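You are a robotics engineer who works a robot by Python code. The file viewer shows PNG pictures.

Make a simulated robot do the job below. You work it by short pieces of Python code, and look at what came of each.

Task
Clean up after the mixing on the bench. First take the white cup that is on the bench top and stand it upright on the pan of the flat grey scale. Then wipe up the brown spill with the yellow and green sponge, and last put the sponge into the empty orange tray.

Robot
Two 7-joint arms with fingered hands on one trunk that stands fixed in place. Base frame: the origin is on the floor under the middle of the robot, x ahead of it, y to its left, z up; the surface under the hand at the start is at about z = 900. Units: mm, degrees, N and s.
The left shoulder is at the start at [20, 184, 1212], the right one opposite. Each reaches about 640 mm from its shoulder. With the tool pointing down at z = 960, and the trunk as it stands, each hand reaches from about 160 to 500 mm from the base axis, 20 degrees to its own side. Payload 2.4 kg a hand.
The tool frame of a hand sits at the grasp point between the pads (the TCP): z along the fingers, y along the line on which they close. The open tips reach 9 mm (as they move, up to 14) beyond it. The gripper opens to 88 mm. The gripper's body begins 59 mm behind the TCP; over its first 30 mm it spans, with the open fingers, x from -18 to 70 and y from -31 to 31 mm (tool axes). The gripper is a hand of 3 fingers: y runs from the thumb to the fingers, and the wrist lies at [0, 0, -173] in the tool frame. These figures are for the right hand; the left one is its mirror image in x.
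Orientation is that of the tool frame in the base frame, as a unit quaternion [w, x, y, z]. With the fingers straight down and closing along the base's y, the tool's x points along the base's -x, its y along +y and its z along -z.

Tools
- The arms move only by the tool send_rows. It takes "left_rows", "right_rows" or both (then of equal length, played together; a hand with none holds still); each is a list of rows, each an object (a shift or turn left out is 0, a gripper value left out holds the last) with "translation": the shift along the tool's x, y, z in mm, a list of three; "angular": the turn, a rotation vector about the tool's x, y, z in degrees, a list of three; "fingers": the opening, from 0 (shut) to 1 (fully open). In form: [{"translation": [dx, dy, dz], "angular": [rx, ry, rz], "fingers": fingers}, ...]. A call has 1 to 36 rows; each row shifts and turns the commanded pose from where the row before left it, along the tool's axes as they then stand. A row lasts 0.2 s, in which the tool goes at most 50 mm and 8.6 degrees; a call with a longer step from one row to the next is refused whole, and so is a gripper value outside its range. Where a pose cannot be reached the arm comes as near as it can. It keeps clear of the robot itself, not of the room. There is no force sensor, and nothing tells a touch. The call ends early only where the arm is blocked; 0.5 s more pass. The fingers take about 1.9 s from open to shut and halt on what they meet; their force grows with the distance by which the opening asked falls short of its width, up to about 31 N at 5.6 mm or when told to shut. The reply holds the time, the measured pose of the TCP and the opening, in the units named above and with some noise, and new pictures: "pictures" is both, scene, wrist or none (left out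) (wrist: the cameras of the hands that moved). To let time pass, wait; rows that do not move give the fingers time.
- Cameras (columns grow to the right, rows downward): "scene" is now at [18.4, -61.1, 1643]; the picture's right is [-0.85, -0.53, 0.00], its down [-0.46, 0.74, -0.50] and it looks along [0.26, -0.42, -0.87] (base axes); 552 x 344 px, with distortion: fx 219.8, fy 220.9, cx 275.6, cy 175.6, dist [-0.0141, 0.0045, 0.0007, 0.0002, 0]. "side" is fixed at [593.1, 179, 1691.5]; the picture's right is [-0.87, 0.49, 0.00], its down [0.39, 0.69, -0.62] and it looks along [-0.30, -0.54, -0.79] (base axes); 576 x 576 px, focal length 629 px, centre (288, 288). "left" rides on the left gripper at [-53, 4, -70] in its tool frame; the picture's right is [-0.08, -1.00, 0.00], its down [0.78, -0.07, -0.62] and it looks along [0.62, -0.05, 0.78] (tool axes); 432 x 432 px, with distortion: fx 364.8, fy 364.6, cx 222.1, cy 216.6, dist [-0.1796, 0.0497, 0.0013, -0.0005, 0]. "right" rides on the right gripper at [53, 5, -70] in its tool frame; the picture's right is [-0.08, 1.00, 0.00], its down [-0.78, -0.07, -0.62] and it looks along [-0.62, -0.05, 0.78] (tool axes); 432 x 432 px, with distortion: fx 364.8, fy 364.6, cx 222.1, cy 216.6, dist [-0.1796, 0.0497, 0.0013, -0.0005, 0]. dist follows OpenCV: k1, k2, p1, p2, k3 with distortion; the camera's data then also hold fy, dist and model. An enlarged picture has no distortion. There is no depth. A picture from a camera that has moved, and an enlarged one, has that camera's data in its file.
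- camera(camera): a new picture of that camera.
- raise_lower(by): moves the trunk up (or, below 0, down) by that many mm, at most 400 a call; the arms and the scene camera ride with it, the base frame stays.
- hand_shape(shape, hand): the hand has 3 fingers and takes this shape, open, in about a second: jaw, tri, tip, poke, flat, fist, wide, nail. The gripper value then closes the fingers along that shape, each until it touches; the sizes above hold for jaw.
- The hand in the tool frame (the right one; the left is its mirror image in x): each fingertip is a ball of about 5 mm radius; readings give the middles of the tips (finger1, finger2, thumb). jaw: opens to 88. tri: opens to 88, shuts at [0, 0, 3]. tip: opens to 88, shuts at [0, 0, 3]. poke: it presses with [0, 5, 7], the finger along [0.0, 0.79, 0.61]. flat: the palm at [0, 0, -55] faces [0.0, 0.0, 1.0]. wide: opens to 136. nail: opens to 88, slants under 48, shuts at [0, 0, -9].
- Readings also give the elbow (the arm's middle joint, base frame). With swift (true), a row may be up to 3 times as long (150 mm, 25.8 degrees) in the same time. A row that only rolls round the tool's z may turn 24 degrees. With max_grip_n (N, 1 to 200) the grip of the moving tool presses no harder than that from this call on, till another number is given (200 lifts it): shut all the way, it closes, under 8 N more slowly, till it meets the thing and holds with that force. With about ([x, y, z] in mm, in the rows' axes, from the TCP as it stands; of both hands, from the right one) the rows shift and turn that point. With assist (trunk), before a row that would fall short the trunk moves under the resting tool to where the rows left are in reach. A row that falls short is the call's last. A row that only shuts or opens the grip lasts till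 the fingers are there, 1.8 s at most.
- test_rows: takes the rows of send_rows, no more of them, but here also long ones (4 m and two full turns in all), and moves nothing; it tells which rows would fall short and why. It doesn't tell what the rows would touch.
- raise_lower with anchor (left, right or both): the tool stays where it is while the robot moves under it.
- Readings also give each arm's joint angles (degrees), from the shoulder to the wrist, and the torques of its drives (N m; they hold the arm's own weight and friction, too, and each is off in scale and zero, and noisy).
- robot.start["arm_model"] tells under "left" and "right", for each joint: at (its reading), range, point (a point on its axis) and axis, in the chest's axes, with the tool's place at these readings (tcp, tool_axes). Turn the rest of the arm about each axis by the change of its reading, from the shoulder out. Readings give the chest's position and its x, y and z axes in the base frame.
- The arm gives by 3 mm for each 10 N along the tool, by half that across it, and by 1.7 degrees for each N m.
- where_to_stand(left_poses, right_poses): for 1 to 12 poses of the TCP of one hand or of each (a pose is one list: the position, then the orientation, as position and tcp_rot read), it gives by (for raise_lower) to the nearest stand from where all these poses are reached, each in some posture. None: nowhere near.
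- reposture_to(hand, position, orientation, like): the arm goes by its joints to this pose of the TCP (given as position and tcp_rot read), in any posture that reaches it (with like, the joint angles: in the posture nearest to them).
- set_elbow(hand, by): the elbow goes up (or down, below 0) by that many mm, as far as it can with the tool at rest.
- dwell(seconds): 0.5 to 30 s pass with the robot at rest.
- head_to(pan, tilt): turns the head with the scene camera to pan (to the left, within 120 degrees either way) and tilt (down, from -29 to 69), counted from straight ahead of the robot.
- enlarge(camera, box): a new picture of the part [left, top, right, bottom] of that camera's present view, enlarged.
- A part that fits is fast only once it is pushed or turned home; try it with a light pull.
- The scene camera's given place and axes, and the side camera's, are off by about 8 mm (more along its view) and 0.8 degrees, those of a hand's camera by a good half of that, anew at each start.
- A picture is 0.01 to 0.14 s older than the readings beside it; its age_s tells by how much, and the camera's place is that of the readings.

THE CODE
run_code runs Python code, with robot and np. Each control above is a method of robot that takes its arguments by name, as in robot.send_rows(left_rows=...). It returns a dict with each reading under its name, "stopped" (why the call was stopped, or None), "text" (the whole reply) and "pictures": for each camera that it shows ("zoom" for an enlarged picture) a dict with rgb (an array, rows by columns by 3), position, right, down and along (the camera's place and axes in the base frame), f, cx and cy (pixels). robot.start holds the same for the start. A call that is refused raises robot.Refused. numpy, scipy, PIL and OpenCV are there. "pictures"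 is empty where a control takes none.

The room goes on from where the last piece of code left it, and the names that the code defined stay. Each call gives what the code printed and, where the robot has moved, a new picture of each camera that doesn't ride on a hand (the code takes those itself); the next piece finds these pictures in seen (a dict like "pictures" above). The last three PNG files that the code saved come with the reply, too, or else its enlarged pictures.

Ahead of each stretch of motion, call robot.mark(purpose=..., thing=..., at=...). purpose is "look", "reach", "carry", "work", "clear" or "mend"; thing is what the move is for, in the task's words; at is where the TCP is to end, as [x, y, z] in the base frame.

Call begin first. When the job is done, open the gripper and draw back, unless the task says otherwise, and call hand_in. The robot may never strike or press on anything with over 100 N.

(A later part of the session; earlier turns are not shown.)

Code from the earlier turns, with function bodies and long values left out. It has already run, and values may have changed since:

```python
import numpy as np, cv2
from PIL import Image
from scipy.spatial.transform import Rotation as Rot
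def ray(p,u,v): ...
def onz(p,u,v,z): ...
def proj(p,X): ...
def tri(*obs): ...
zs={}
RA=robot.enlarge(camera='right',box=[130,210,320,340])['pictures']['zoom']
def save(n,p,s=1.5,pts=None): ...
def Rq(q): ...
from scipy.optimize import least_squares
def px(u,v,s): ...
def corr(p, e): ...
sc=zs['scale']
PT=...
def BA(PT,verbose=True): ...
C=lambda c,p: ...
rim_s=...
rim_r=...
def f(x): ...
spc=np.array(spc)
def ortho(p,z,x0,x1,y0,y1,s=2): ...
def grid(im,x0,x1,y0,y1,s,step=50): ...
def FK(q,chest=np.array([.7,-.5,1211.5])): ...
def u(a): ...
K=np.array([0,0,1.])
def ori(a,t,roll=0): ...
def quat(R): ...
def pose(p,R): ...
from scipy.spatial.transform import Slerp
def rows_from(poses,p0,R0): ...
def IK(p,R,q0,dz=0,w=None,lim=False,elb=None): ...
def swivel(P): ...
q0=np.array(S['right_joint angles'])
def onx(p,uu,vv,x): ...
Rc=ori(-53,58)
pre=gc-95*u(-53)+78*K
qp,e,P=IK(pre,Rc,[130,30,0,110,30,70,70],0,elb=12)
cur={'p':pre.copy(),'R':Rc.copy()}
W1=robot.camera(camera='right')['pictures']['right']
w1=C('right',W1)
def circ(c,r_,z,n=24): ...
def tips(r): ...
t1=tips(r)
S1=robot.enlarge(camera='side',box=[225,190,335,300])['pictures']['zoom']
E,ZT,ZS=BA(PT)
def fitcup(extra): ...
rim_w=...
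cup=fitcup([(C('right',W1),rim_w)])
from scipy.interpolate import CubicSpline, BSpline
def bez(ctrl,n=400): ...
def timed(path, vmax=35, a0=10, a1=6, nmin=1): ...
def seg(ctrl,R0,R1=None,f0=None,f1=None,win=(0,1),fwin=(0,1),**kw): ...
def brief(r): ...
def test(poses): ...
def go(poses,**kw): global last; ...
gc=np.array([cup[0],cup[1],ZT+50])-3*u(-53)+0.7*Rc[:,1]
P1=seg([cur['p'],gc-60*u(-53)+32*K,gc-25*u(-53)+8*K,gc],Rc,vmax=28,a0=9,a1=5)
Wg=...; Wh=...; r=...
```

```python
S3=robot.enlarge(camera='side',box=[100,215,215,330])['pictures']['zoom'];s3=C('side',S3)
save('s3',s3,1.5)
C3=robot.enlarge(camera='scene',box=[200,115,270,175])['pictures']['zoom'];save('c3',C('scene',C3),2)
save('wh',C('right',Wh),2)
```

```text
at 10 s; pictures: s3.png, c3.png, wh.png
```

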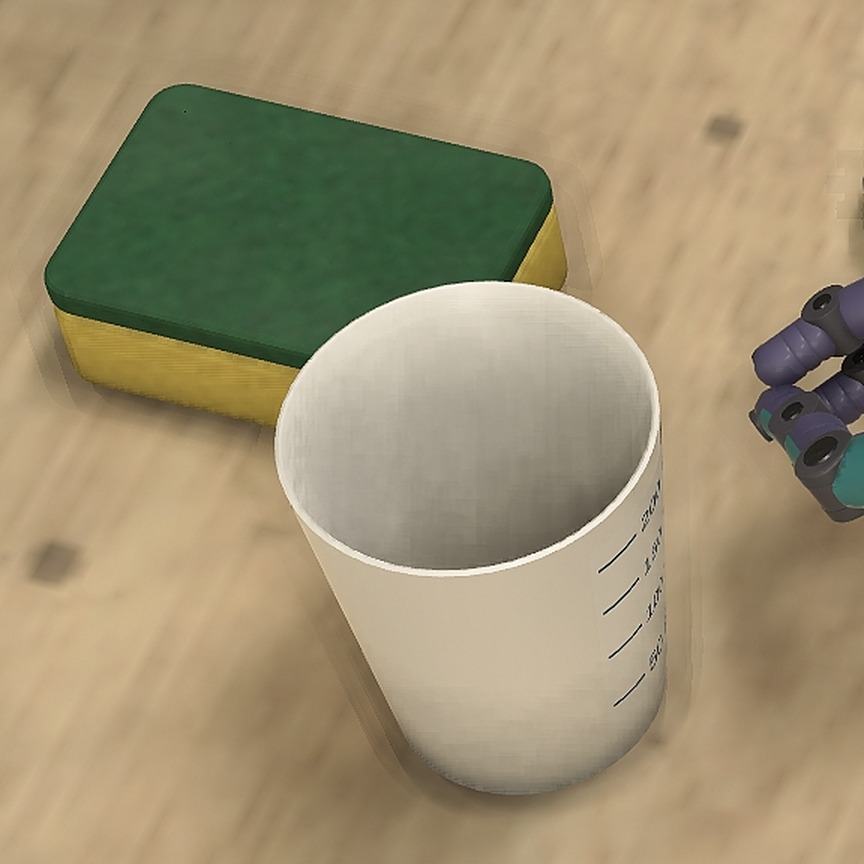

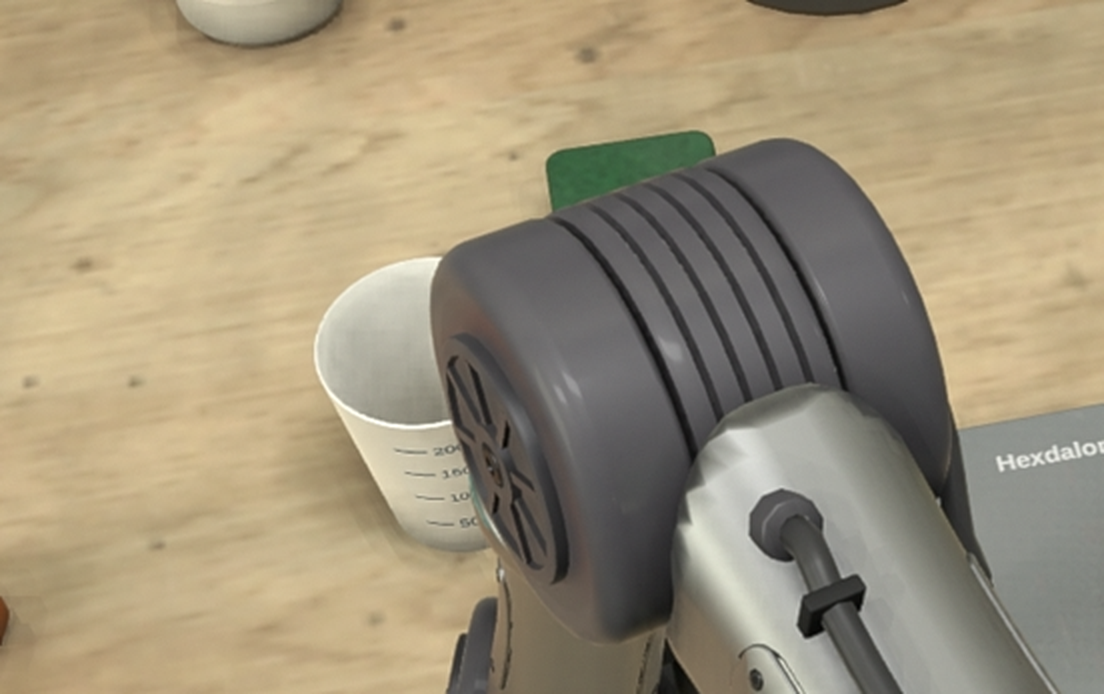

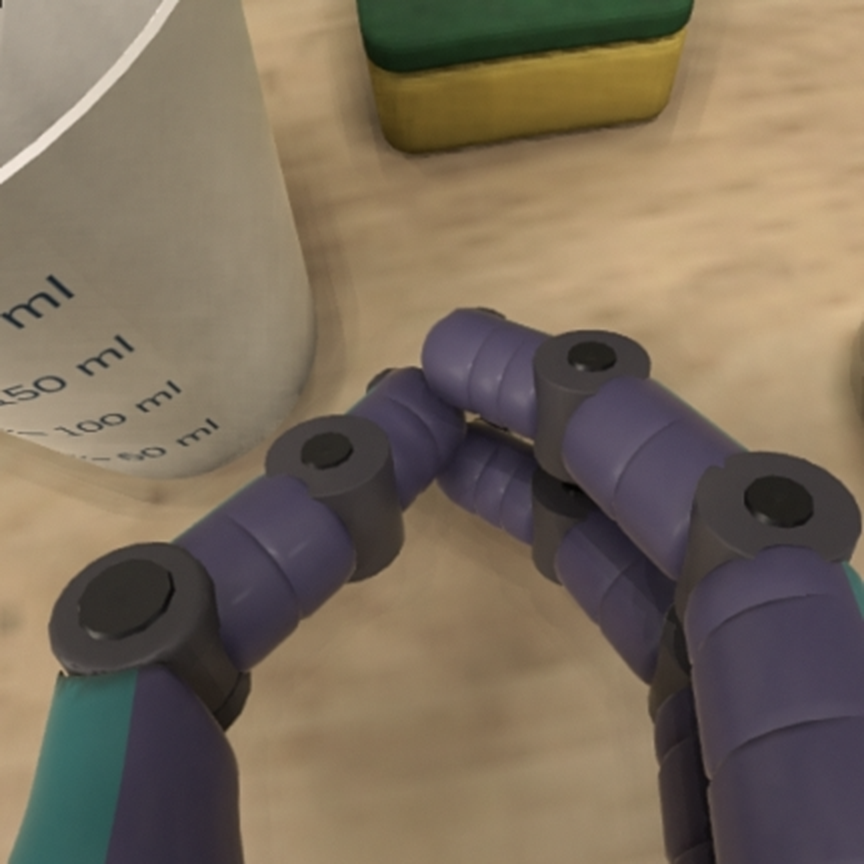

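```python
def fitrim(obs,z,rad=37.0):
    def f(x):
        return [np.linalg.norm(onz(p,uu,v,z)[:2]-x[:2])-rad for p,pts in obs for uu,v in pts]
    s=least_squares(f,[460,-420]);print(s.x,np.round(s.fun,1));return s.x
rs=[px(*a,1.5) for a in [(275,448),(300,371),(380,305),(490,281),(590,305),(645,360),(660,415),(630,490),(550,552),(440,576),(345,553),(295,508)]]
rw=[px(*a,2) for a in [(0,184),(90,110),(140,56),(180,0)]]
wh=C('right',Wh)
c_s=fitrim([(s3,rs)],cup[2]); c_b=fitrim([(s3,rs),(wh,rw)],cup[2])
fitrim([(wh,[px(*a,2) for a in [(316,345),(300,400),(245,456),(170,478),(90,466)]])],ZT,27.9)
fitrim([(s3,[px(*a,1.5) for a in [(420,760),(470,787),(525,795),(590,779),(645,743)]])],ZT,27.9)
d=np.r_[c_b,0]-np.r_[gc[:2],0];print('ahead',d@u(-53),'left',d@u(37))
wg=C('right',Wg)
print('sponge near corners', onz(wh,*px(400,152,2),ZT),onz(wh,*px(662,120,2),ZT))
```

```text
[ 460.2 -421.2] [-0.4 -0.3 -0.1 -0.2 -0.3 -0.5 -0.1 -0.3 -0.3 -0.1 -0.2 -0.5]
[ 460.5 -421.2] [-0.7 -0.5 -0.1 -0.1 -0.  -0.2  0.2 -0.1 -0.3 -0.3 -0.4 -0.8 -0.7 -0.5
 -0.5 -0.4]
[ 460.8 -420.7] [ 0.2  0.5 -0.1 -1.   1.1]
[ 459.6 -420.8] [ 0.5 -0.2 -0.1 -0.3  0.6]
ahead 40.33704655473128 left 55.48296177539147
sponge near corners [ 452.  -483.9  902. ] [ 408.3 -523.2  902. ]
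at 10 s; pictures: none, as the robot has not moved
```

```python
cup2=np.array([460.4,-421.1,ZT])
def handpts(f):
    # spheres (tool frame) along fingers for opening f
    pts=[]
    for x,sg in ((8.3,1),(-8,1),(0,-1)):
        tip=np.array([x,sg*(5+44.5*f),3.5]);dip=np.array([x,sg*(14+33*f),-11-4*f]);pip=np.array([x,sg*(27+12*f),-29-6*f]);b=np.array([x,sg*20,-59])
        for a_,b_ in ((tip,dip),(dip,pip),(pip,b)):
            for s in (0,.33,.67): pts.append([*(a_+(b_-a_)*s),6.3])
    for x in (-10,10):
        for y in (-18,0,18): pts.append([x,y,-67,12])
    pts+=[[-35,0,-76,8],[-35,0,-93,8],[60,4,-72,12]]
    return np.array(pts)
def cupclear(p,R,f,c):
    H=handpts(f);W=p+H[:,:3]@R.T;h=W[:,2]-c[2];rho=np.linalg.norm(W[:,:2]-c[:2],axis=1)
    rr=28+9*np.clip(h,0,84.5)/84.5
    return (np.where(h>84.5,np.hypot(np.maximum(rho-rr,0),h-84.5),rho-rr)-H[:,3]).min()
A2=-30;Rc2=ori(A2,58)
gc2=cup2+51*K-3*u(A2)+0.5*Rc2[:,1]-np.array([.8,-.2,0])
st=gc2-72*u(A2)+6*K
P2=seg([cur['p'],cur['p']-30*u(-50)+3*K,st-16*u(A2)+3*K,st],Rc,Rc2,0.0,1.0,vmax=8,a0=6,a1=100,fwin=(0,.9))+seg([st,gc2],Rc2,None,1,1,vmax=18,a0=6,a1=5)
ctrl=[cur['p'],cur['p']-28*u(-50)+3*K,st-22*u(A2)+3*K,st+5*u(A2),gc2-30*u(A2)+1*K,gc2]
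path=bez(ctrl);s=np.r_[0,np.cumsum(np.linalg.norm(np.diff(path,axis=0),axis=1))];print(s[-1])
steps=np.array([4,7,8,8,8,8,8,9,10,12,15,16,14,10,6,2.5]);ss_=np.cumsum(steps)/steps.sum()*s[-1]
P2=[]
for i,x in enumerate(ss_):
    p=np.array([np.interp(x,s,path[:,k]) for k in range(3)])
    y=min(1,(i+1)/9);P2.append((p,ori(-53+(A2+53)*(3*y*y-2*y**3),58),min(1,(i+1)/8)))
for i,(p,R,f) in enumerate(P2):
    print(i,p,round(f,2),round(cupclear(p,R,f,cup2),1),round(cupclear(p,R,min(1,i/10),cup2),1))
test(P2)
```

```text
134.9362519450451
0 [ 389.6 -419.5  952.5] 0.12 21.4 25.6
1 [ 385.8 -414.3  953.2] 0.25 22.6 26.8
2 [ 381.9 -408.1  954.3] 0.38 26.1 29.7
3 [ 378.8 -401.5  955.5] 0.5 31.5 33.9
4 [ 376.8 -394.5  956.9] 0.62 38.5 39.1
5 [ 376.6 -387.3  958.5] 0.75 46.2 44.7
6 [ 380.  -381.1  960.1] 0.88 52.4 48.6
7 [ 388.  -381.1  960.2] 1 50.5 43.7
8 [ 396.4 -385.   959.2] 1 42.1 37.1
9 [ 405.9 -390.5  957.8] 1 33.8 30.8
10 [ 417.9 -397.4  956.2] 1 24.4 24.4
11 [ 430.7 -404.8  954.8] 1 16.3 16.3
12 [ 441.9 -411.3  953.8] 1 11.7 11.7
13 [ 449.9 -415.9  953.4] 1 9.6 9.6
14 [ 454.7 -418.7  953.1] 1 7.5 7.5
15 [ 456.8 -419.8  953. ] 1 6.1 6.1
16 every row is in reach
right fingertips at the last pose, as now bent (base frame): [[462.0, -425.0, 958.0], [455.0, -421.0, 944.0], [462.0, -417.0, 951.0]]
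at 10 s; pictures: scene, side
```

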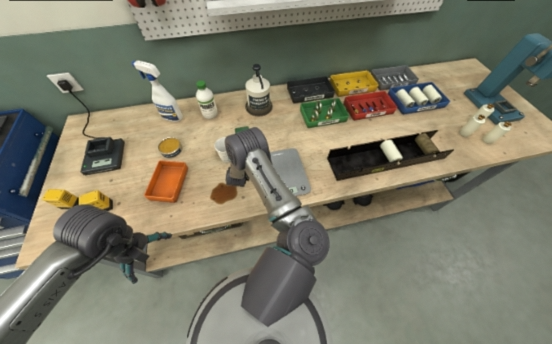

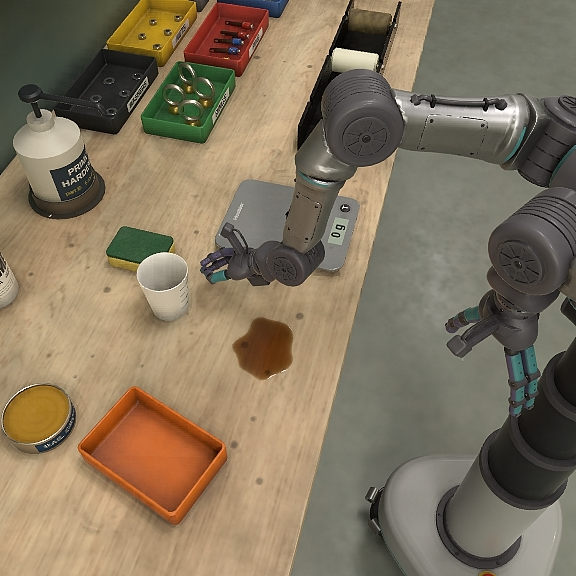

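```python
st=gc2-60*u(A2)+4*K
ctrl=[cur['p'],cur['p']-18*u(-50)+2*K,st-16*u(A2)+2*K,st+5*u(A2),gc2-28*u(A2)+1*K,gc2]
path=bez(ctrl);s=np.r_[0,np.cumsum(np.linalg.norm(np.diff(path,axis=0),axis=1))]
steps=np.array([3,5.5,6,6,6,6,6,7,8,10,13,14,13,9,5.5,2]);ss_=np.cumsum(steps)/steps.sum()*s[-1]
P2=[]
for i,x in enumerate(ss_):
    p=np.array([np.interp(x,s,path[:,k]) for k in range(3)])
    y=min(1,(i+1)/9);P2.append((p,ori(-53+(A2+53)*(3*y*y-2*y**3),58),min(1,(i+1)/8)))
cl=[round(min(cupclear(p,R,f,cup2),cupclear(p,R,min(1,i/11),cup2)),1) for i,(p,R,f) in enumerate(P2)];print(cl)
assert min(cl)>5
robot.mark(purpose='mend',thing='white cup',at=[float(v) for v in gc2])
r=go(P2,max_grip_n=200,pictures='wrist')
save('w',C('right',r['pictures']['right']),1.5,circ(cup2,37,cup[2])+circ(cup2,27.9,ZT))
S4=robot.enlarge(camera='side',box=[115,220,235,340])['pictures']['zoom'];save('s4',C('side',S4),1.5,circ(cup2,37,cup[2])+circ(cup2,27.9,ZT))
```

```text
[np.float64(20.7), np.float64(20.4), np.float64(21.6), np.float64(24.2), np.float64(28.2), np.float64(31.4), np.float64(33.9), np.float64(33.7), np.float64(28.4), np.float64(23.5), np.float64(18.3), np.float64(15.1), np.float64(11.2), np.float64(9.5), np.float64(7.3), np.float64(6.1)]
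t 13.5 stopped None pos [456.1, -418.9, 952.8] err [-0.7  0.9 -0.2] ang err [ 0.1 -0.1  0.1] open 88.1
 q [105.1, 30.6, -2.2, 80.2, 4.5, 35.3, 81.6] tau [6.8, -0.81, 0.36, -1.43, -0.01, 0.2, 0.02] elbow [222.4, -305.2, 1238.4] chest [0.2, -0.0, 1209.7] tips [[8.4, 49.2, 4.0], [-8.4, 49.6, 4.6], [0.8, -49.8, 2.7]]
at 13 s; pictures: scene, side, w.png, s4.png
```

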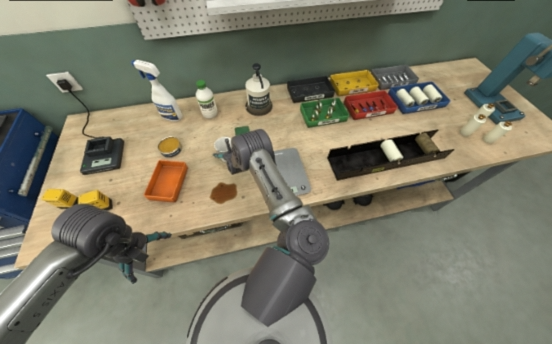

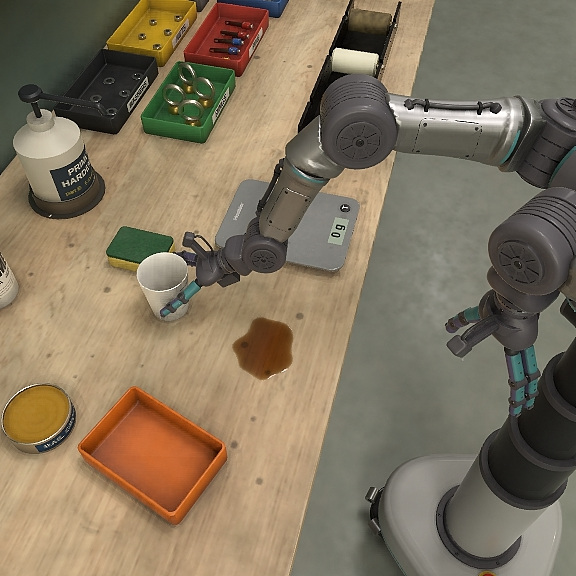

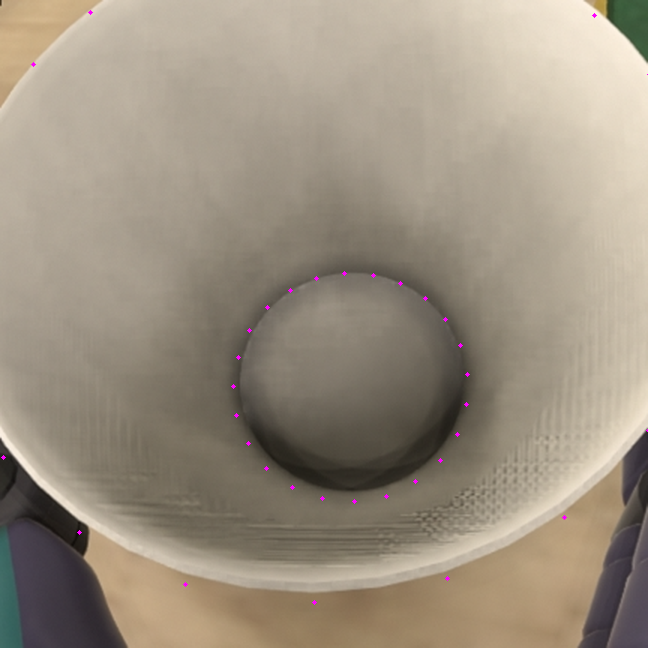

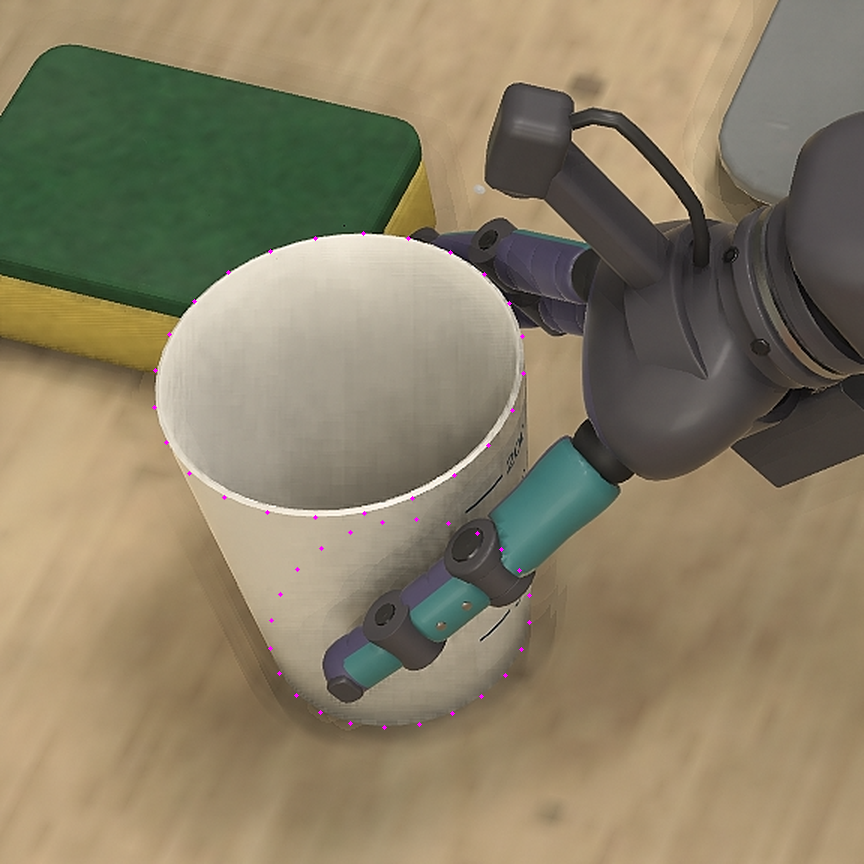

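```python
robot.mark(purpose='reach',thing='white cup',at=[float(v) for v in gc2])
r=go([(cur['p'],cur['R'],0.0)],max_grip_n=8,pictures='wrist')
Wc=r['pictures']['right']
save('w',C('right',Wc),1.5,circ(cup2,37,cup[2])+circ(cup2,27.9,ZT))
S4=robot.enlarge(camera='side',box=[115,220,235,340])['pictures']['zoom'];save('s4',C('side',S4),1.5,circ(cup2,37,cup[2])+circ(cup2,27.9,ZT))
```

```text
t 15.2 stopped None pos [456.0, -418.8, 952.8] err [-0.8  1.  -0.2] ang err [0.1 0.  0.1] open 61.2
 q [105.1, 30.6, -2.2, 80.2, 4.5, 35.3, 81.6] tau [7.1, -0.91, 0.24, -1.36, 0.0, 0.24, 0.02] elbow [222.4, -305.2, 1238.4] chest [0.2, -0.0, 1209.7] tips [[8.4, 36.1, 3.5], [-7.9, 33.4, 2.5], [0.2, -39.6, 3.0]]
at 15 s; pictures: scene, side, w.png, s4.png
```

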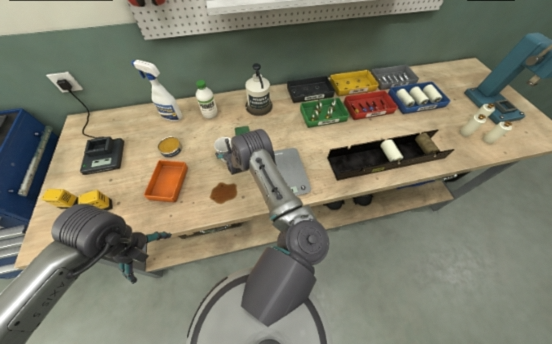

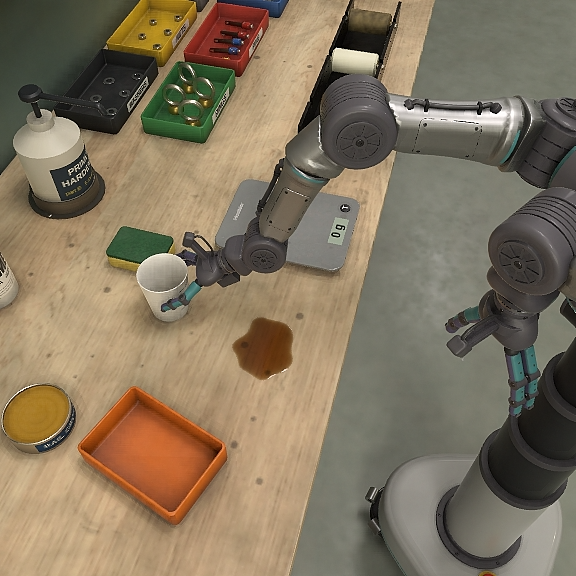

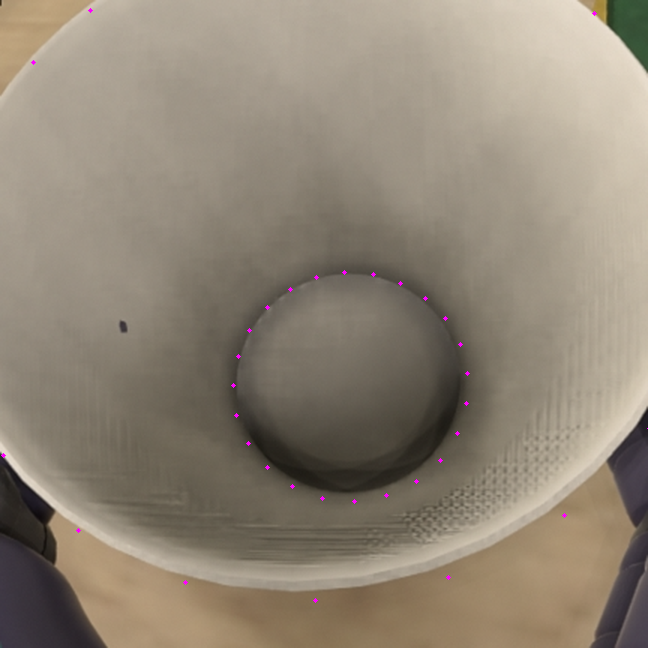

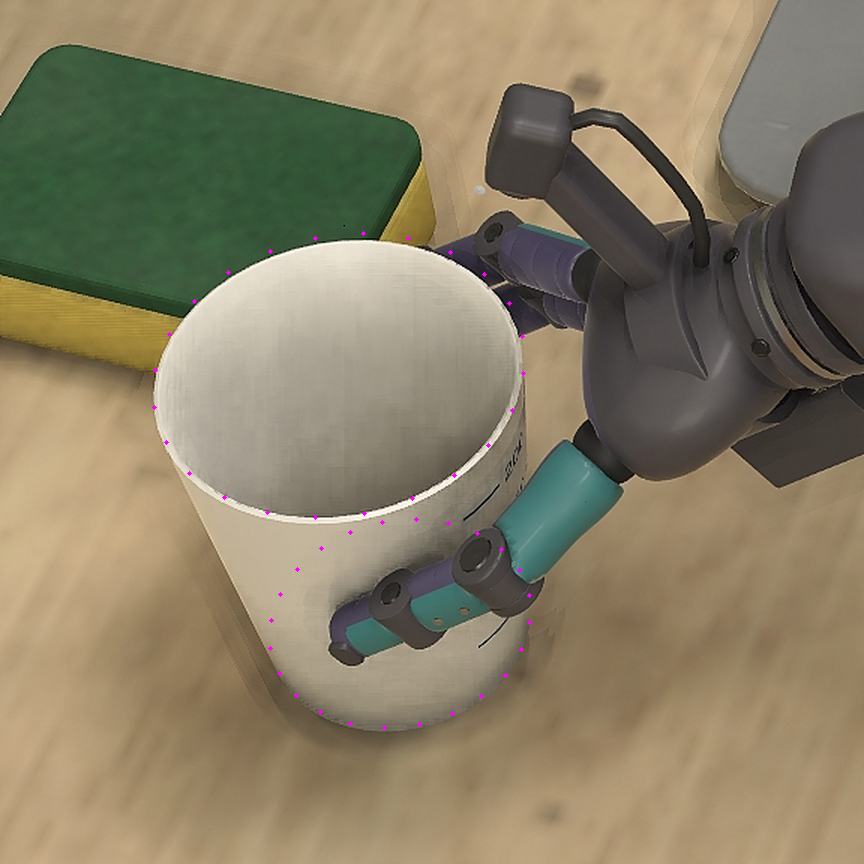

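```python
scs=C('side',sc);scc=np.array([onz(scs,*a,ZS) for a in [(130,93),(530,168),(458,413),(20,325)]]);print(scc.mean(0),ZS-ZT)
A3=-57;Rc3=ori(A3,58)
pan=scc.mean(0)+12*u(-44.5)
off=Rc2.T@(np.array([460.8,-420.0,ZT])-np.array(last['right_position']))
gs=pan-Rc3@off;gs[2]=cur['p'][2]+(ZS-ZT);print(pan,gs)
p0=cur['p']
P3=seg([p0,p0+45*K,p0+62*K+(gs-p0)*.2,gs+48*K+(p0-gs)*.2,gs+32*K,gs],Rc2,Rc3,win=(.12,.85),vmax=32,a0=8,a1=4)
for p,R,f in P3: print(p)
t=robot.test_rows(right_rows=rows_from(P3,cur['p'],cur['R']));print(t['text'])
if 'every row is in reach' in t['text']:
    robot.mark(purpose='carry',thing='white cup',at=[float(v) for v in gs])
    r=go(P3,pictures='wrist')
    save('w',C('right',r['pictures']['right']),1.5,circ(pan,37,cup[2]+ZS-ZT)+circ(pan,27.9,ZS))
    S4=robot.enlarge(camera='side',box=[215,145,375,305])['pictures']['zoom'];save('s4',C('side',S4),1.5,circ(pan,37,cup[2]+ZS-ZT)+circ(pan,27.9,ZS))
```

```text
[ 220.  -473.   920.7] 18.623262166087557
[ 228.5 -481.4  920.7] [ 224.8 -478.2  971.7]
[ 456.6 -419.9  959. ]
[ 454.9 -420.3  972.5]
[ 446.7 -422.4  991.9]
[ 423.8 -428.1 1007.6]
[ 394.1 -435.6 1013.7]
[ 363.8 -443.2 1016. ]
[ 333.4 -450.9 1016.2]
[ 304.2 -458.2 1015.1]
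[ 278.7 -464.6 1012.9]
[ 257.1 -470.1 1009.4]
[ 240.1 -474.3 1002.8]
[ 229.8 -476.9  992.6]
[ 225.8 -477.9  982.3]
[ 224.9 -478.2  975.1]
[ 224.8 -478.2  971.7]
every row is in reach
right fingertips at the last pose, as now bent (base frame): [[198.0, -503.0, 977.0], [195.0, -495.0, 963.0], [259.0, -459.0, 970.0]]
t 18.6 stopped None pos [223.6, -478.0, 971.6] err [-1.2  0.2 -0.1] ang err [ 0.2 -0.1  0.2] open 57.6
 q [128.0, 49.5, -28.7, 125.2, 2.4, 69.6, 88.6] tau [3.62, -2.77, 0.02, 0.14, -0.02, 0.28, 0.02] elbow [147.6, -374.0, 1284.5] chest [0.5, 0.3, 1213.4] tips [[8.0, 34.3, 3.1], [-8.2, 32.7, 3.9], [0.6, -37.0, 3.5]]
at 19 s; pictures: scene, side, w.png, s4.png
```

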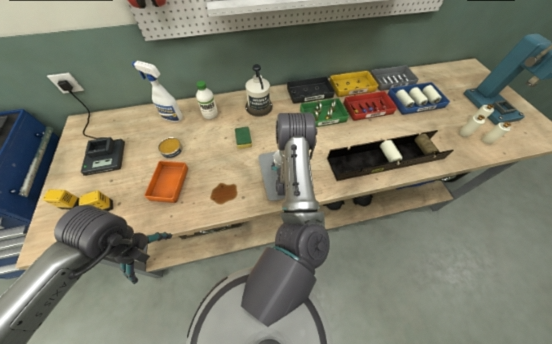

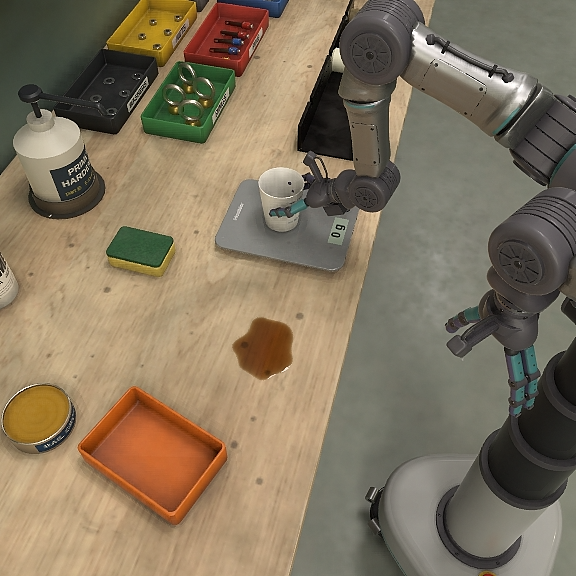

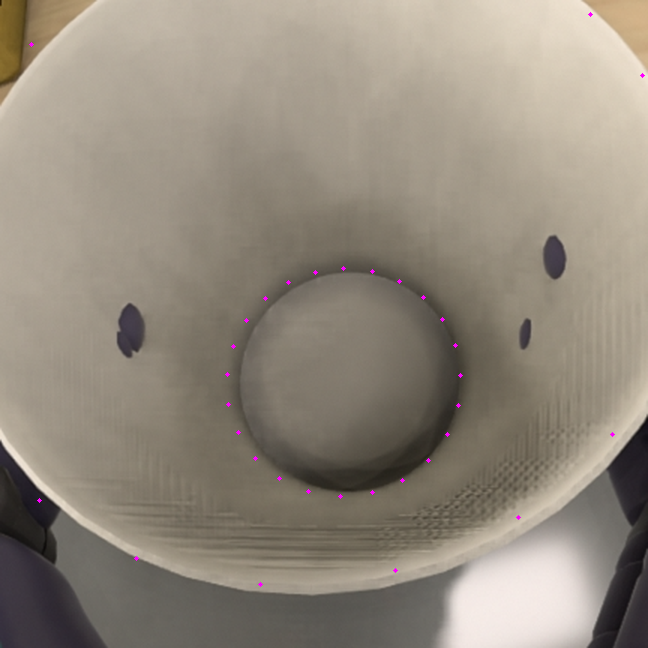

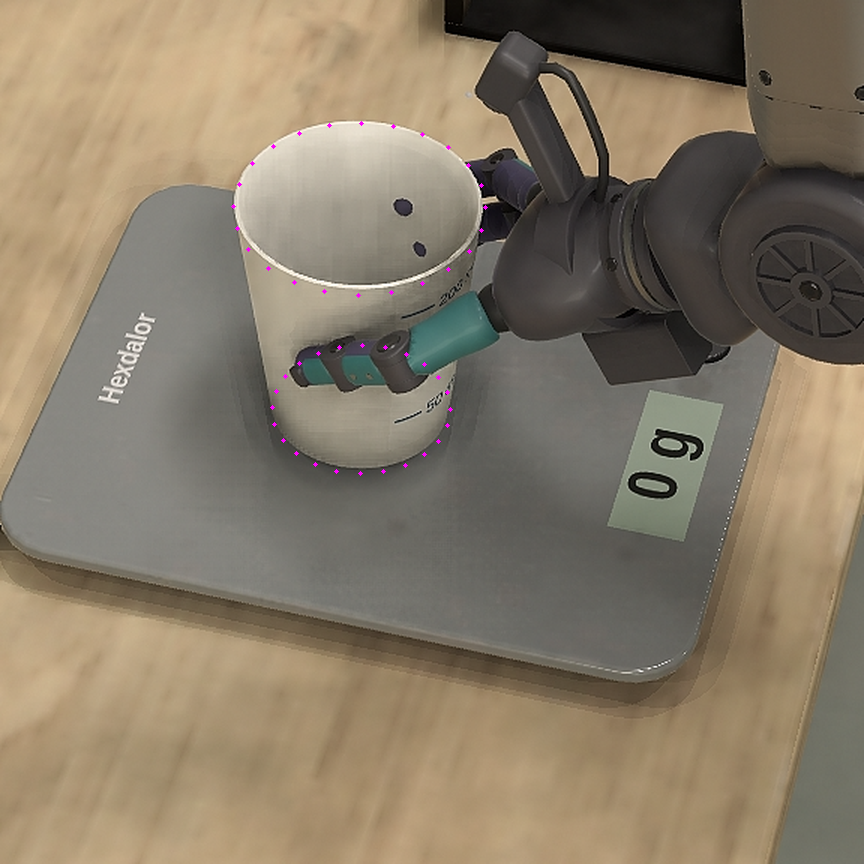

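```python
gs=cur['p']-1.8*K
robot.mark(purpose='carry',thing='white cup',at=[float(v) for v in gs])
r=go([(gs,cur['R'],None)])
S4=robot.enlarge(camera='side',box=[215,145,375,305])['pictures']['zoom'];save('s4',C('side',S4),1.5,circ(pan,27.9,ZS))
```

```text
t 19.2 stopped None pos [225.1, -478.6, 969.3] err [ 0.3 -0.4 -0.6] ang err [ 0.2 -0.1  0.2] open 57.6
 q [127.5, 49.7, -28.3, 124.8, 2.4, 69.6, 88.5] tau [3.39, -2.56, 0.11, -0.07, 0.0, 0.07, 0.01] elbow [149.9, -378.1, 1282.9] chest [0.4, 0.4, 1213.4] tips [[8.0, 34.3, 3.1], [-8.2, 32.7, 3.9], [0.6, -37.0, 3.5]]
at 19 s; pictures: scene, side, s4.png
```

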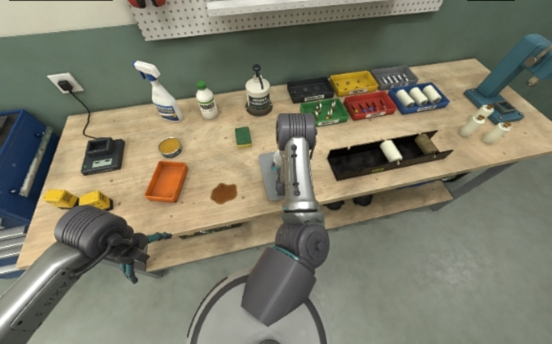

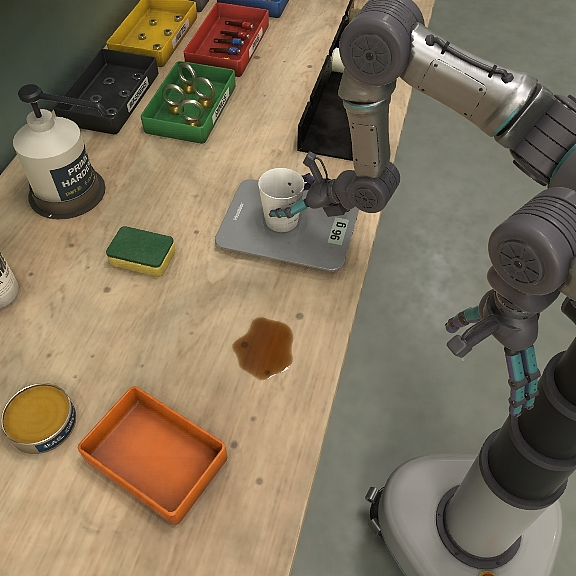

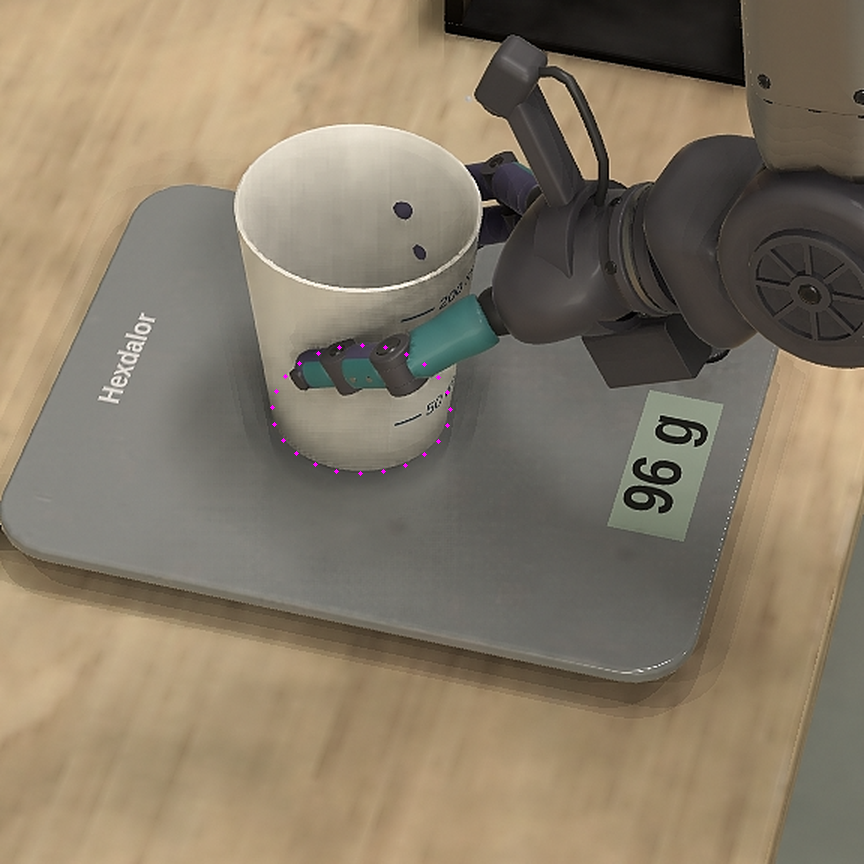

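```python
def ortho_rot(p,c,a,z,hl,hw,s):
    A_=np.arange(hl,-hl,-1/s);L_=np.arange(hw,-hw,-1/s)
    AA,LL=np.meshgrid(A_,L_,indexing='ij')
    W=np.array([c[0],c[1],z])+AA[...,None]*u(a)+LL[...,None]*u(a+90)
    uv=proj(p,W.reshape(-1,3)).reshape(*AA.shape,2).astype(np.float32)
    im=cv2.remap(np.ascontiguousarray(p['rgb']),uv[...,0],uv[...,1],cv2.INTER_CUBIC)
    return im,AA,LL
def ticks(im,hl,hw,s,step=10):
    im=im.copy()
    for x in range(-int(hl//step)*step,int(hl)+1,step):
        r_=int(round((hl-x)*s));cv2.line(im,(0,r_),(im.shape[1],r_),(0,0,255) if x%50==0 else (90,90,255),1);cv2.putText(im,str(x),(2,r_-2),0,.4,(255,255,255))
    for y in range(-int(hw//step)*step,int(hw)+1,step):
        c_=int(round((hw-y)*s));cv2.line(im,(c_,0),(c_,im.shape[0]),(0,0,255) if y%50==0 else (90,90,255),1);cv2.putText(im,str(y),(c_+2,12),0,.4,(255,255,255))
    return im
SPZ=robot.enlarge(camera='side',box=[92,202,188,298])['pictures']['zoom']
TRZ=robot.enlarge(camera='side',box=[72,375,234,537])['pictures']['zoom']
TRC=robot.enlarge(camera='scene',box=[130,150,205,210])['pictures']['zoom']
a1=ticks(ortho_rot(C('side',SPZ),(459.6,-535.8),-46,932,60,45,7)[0],60,45,7)
a2=ticks(ortho_rot(C('right',RA),(459.6,-535.8),-46,932,60,45,7)[0],60,45,7)
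Image.fromarray(np.hstack([a1,a2])).save('spo.png')
b1=ticks(ortho_rot(C('side',TRZ),(574,-200.2),-62.4,942.5,90,65,5)[0],90,65,5)
b2=ticks(ortho_rot(C('scene',TRC),(574,-200.2),-62.4,942.5,90,65,5)[0],90,65,5)
Image.fromarray(np.hstack([b1,b2])).save('tro.png')
b1=ticks(ortho_rot(C('side',TRZ),(574,-200.2),-62.4,905.5,90,65,5)[0],90,65,5)
b2=ticks(ortho_rot(C('scene',TRC),(574,-200.2),-62.4,905.5,90,65,5)[0],90,65,5)
Image.fromarray(np.hstack([b1,b2])).save('tro2.png')
```

```text
at 19 s; pictures: spo.png, tro.png, tro2.png
```

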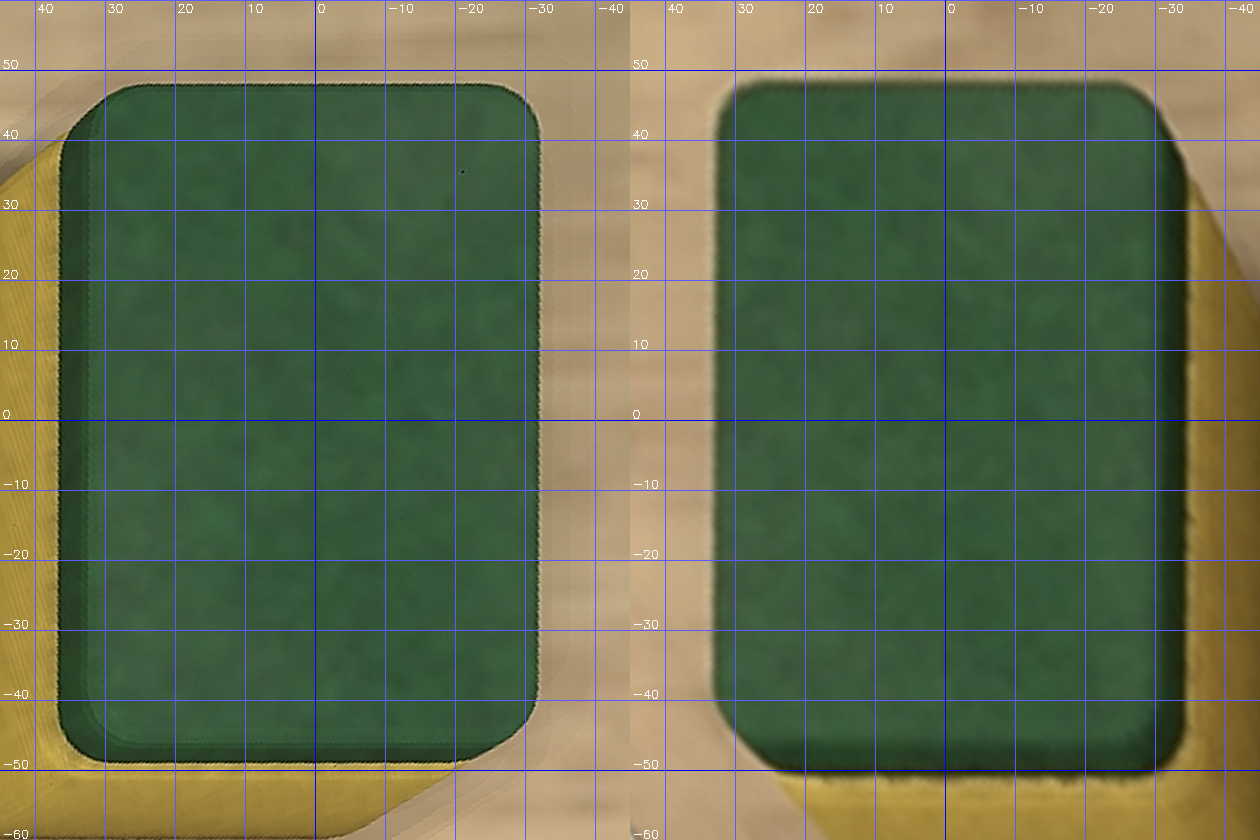

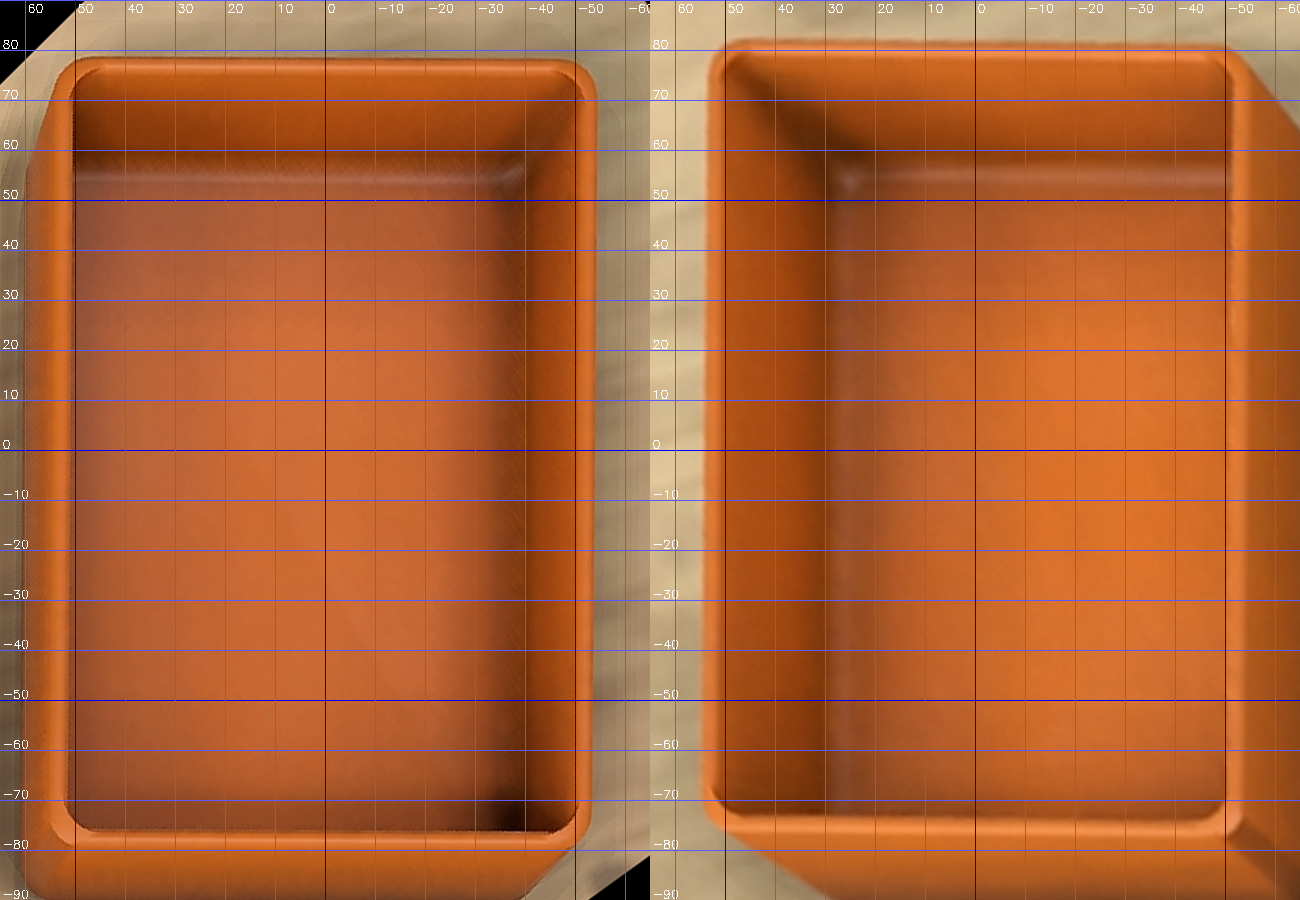

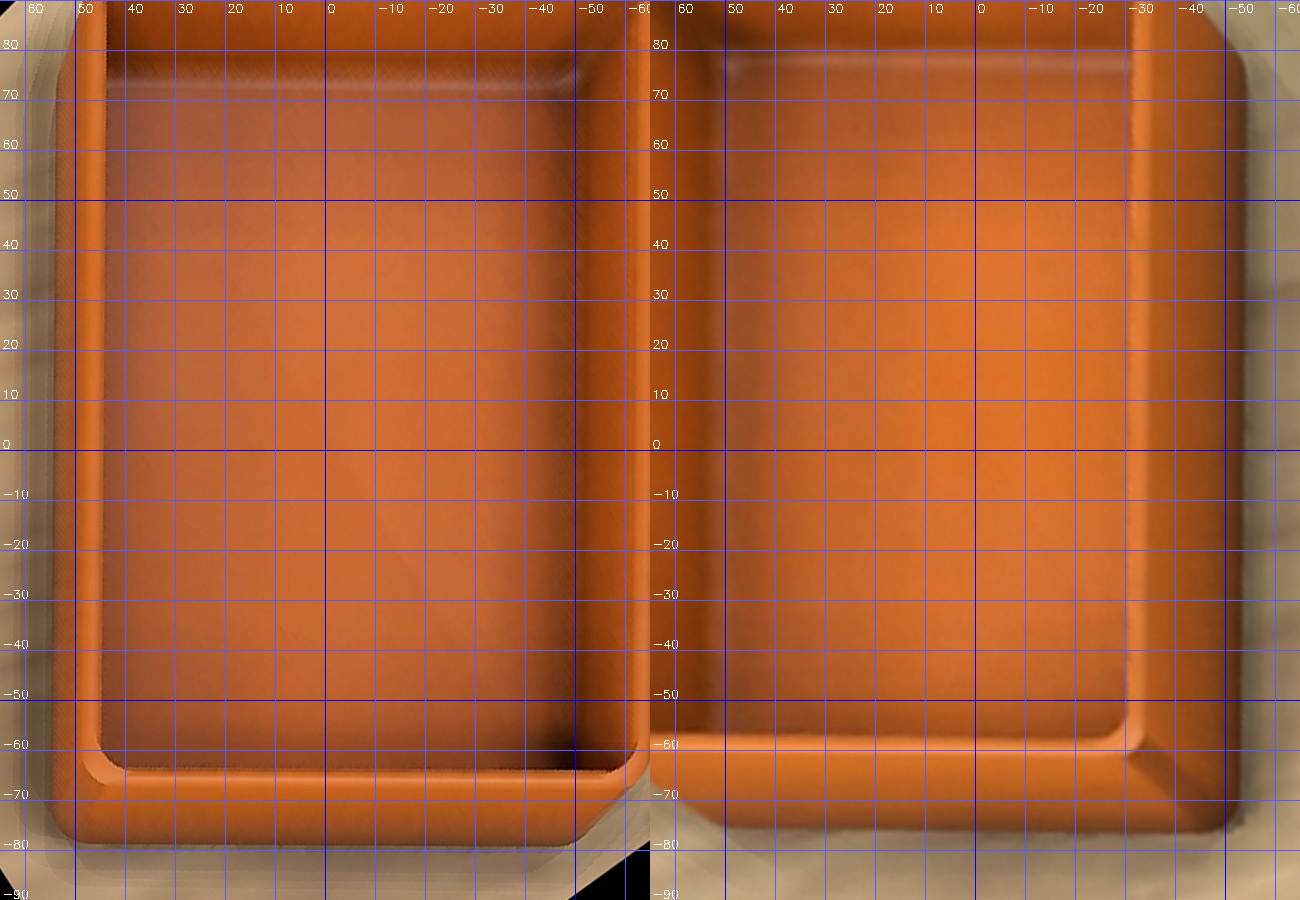

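```python
from scipy.optimize import minimize
TC=np.array([574.,-200.2,0]);TA=-63.;TFL=ZT+3.5;TRIM=942.5
def traysd(W):
    a=(W-TC)@u(TA);l=(W-TC)@u(TA+90)
    q=np.stack([np.abs(a)-77.2,np.abs(l)-52.6],1)
    d2=np.abs(np.linalg.norm(np.maximum(q,0),axis=1)+np.minimum(q.max(1),0))-1.7
    dz=W[:,2]-TRIM
    return np.where(dz>0,np.hypot(np.maximum(d2,0),dz),d2)
def spongepts(g,h):
    # outline spheres in level frame (ahead,left,up) about the TCP
    return np.array([[g+a*43,b*28.2,z-h,4] for a in (-1,1) for b in (-1,1) for z in (4,26)],float)
def evalplace(x,t,g,h,show=False):
    a,roll,s_,ac,pitch=x
    R=ori(a,t+pitch,roll);Lf=np.stack([u(0),u(90),K],1);M=R@ori(0,t).T
    sp_=spongepts(g,h);Ws=sp_[:,:3]@M.T
    p=TC-s_*u(TA)+ac*u(TA+90);p=p+K*(TFL-(Ws[:,2]-4).min())
    H=handpts(70/88);Wh_=p+H[:,:3]@R.T
    ch=(traysd(Wh_)-H[:,3]).min();cs_=(traysd(p+Ws)-4).min()
    w=p-173*R[:,2];reach=np.linalg.norm(w[:2]-[20.4,-184.7])
    if show: print(' t',t,'g',g,'a,roll,s,ac,pitch',np.array(x),'hand',round(ch,1),'sponge',round(cs_,1),'reach',round(reach,1),'p',p,'floor',round((Wh_[:,2]-H[:,3]).min()-TFL,1))
    return ch,cs_,reach,p,R
from scipy.optimize import differential_evolution as de
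for t in (42,46,50,54):
  for g in (5,12):
    for nm,bd in (('A',[(-60,-25),(0,10),(0,30),(-8,8),(-.01,.01)]),('B',[(15,40),(-.01,.01),(0,35),(-20,0),(-.01,.01)])):
        def f(x):
            ch,cs_,re,_,_=evalplace(x,t,g,20);return -min(ch,cs_)+max(0,re-453)*2+.01*abs(x[1])
        s=de(f,bd,seed=1,maxiter=60,tol=1e-3,polish=False);print(nm,end='');evalplace(s.x,t,g,20,True)
```

```text
A t 42 g 5 a,roll,s,ac,pitch [-25.    0.   12.3   8.   -0. ] hand 3.3 sponge 1.5 reach 452.8 p [ 575.6 -185.6  925.6] floor 5.8
B t 42 g 5 a,roll,s,ac,pitch [27.   0.   3.6 -5.   0. ] hand 8.5 sponge 3.9 reach 449.4 p [ 567.9 -199.2  925.5] floor 5.7
A t 42 g 12 a,roll,s,ac,pitch [-25.    0.   14.6   6.8  -0. ] hand 4.6 sponge 4.6 reach 450.8 p [ 573.4 -184.1  925.5] floor 5.7
B t 42 g 12 a,roll,s,ac,pitch [ 27.  -0.  17. -12.  -0.] hand 3.9 sponge 3.9 reach 436.0 p [ 555.6 -190.5  925.6] floor 5.8
A t 46 g 5 a,roll,s,ac,pitch [-25.    0.    5.2   8.   -0. ] hand 3.2 sponge 1.5 reach 447.9 p [ 578.8 -191.9  925.6] floor 5.5
B t 46 g 5 a,roll,s,ac,pitch [27.  -0.   5.7 -5.   0. ] hand 5.7 sponge 3.9 reach 441.1 p [ 567.  -197.4  925.5] floor 5.5
A t 46 g 12 a,roll,s,ac,pitch [-25.    0.    4.    6.9  -0. ] hand 4.3 sponge 4.7 reach 447.3 p [ 578.3 -193.5  925.6] floor 5.5
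B t 46 g 12 a,roll,s,ac,pitch [ 30.8  -0.   23.6 -12.   -0. ] hand 2.1 sponge 2.1 reach 430.1 p [ 552.6 -184.6  925.6] floor 5.5
A t 50 g 5 a,roll,s,ac,pitch [-48.8  10.   24.9   2.8   0. ] hand 2.2 sponge 2.3 reach 453.0 p [ 565.2 -176.8  930.2] floor 3.1
B t 50 g 5 a,roll,s,ac,pitch [27.5 -0.  13.7 -4.8 -0. ] hand 3.5 sponge 3.5 reach 430.7 p [ 563.5 -190.2  925.6] floor 5.3
A t 50 g 12 a,roll,s,ac,pitch [-25.1   1.8  25.7   7.4  -0. ] hand 3.7 sponge 3.7 reach 431.7 p [ 568.9 -173.9  926.4] floor 4.9
B t 50 g 12 a,roll,s,ac,pitch [ 34.2  -0.   27.2 -11.9  -0. ] hand 0.7 sponge 0.7 reach 426.9 p [ 551.  -181.3  925.6] floor 5.3
A t 54 g 5 a,roll,s,ac,pitch [-50.1  10.   25.1   2.4   0. ] hand 2.5 sponge 2.5 reach 453.0 p [ 564.7 -176.7  930.2] floor 2.9
B t 54 g 5 a,roll,s,ac,pitch [33.6 -0.  27.5 -5.  -0. ] hand 1.0 sponge 1.0 reach 426.0 p [ 557.1 -177.9  925.6] floor 5.2
A t 54 g 12 a,roll,s,ac,pitch [-25.2   3.6  25.8   7.7  -0. ] hand 3.2 sponge 3.3 reach 424.3 p [ 569.1 -173.7  927.3] floor 4.4
B t 54 g 12 a,roll,s,ac,pitch [40.  -0.  23.1 -1.  -0. ] hand 2.4 sponge 0.6 reach 443.3 p [ 562.6 -180.1  925.5] floor 5.2
at 19 s; pictures: none, as the robot has not moved
```

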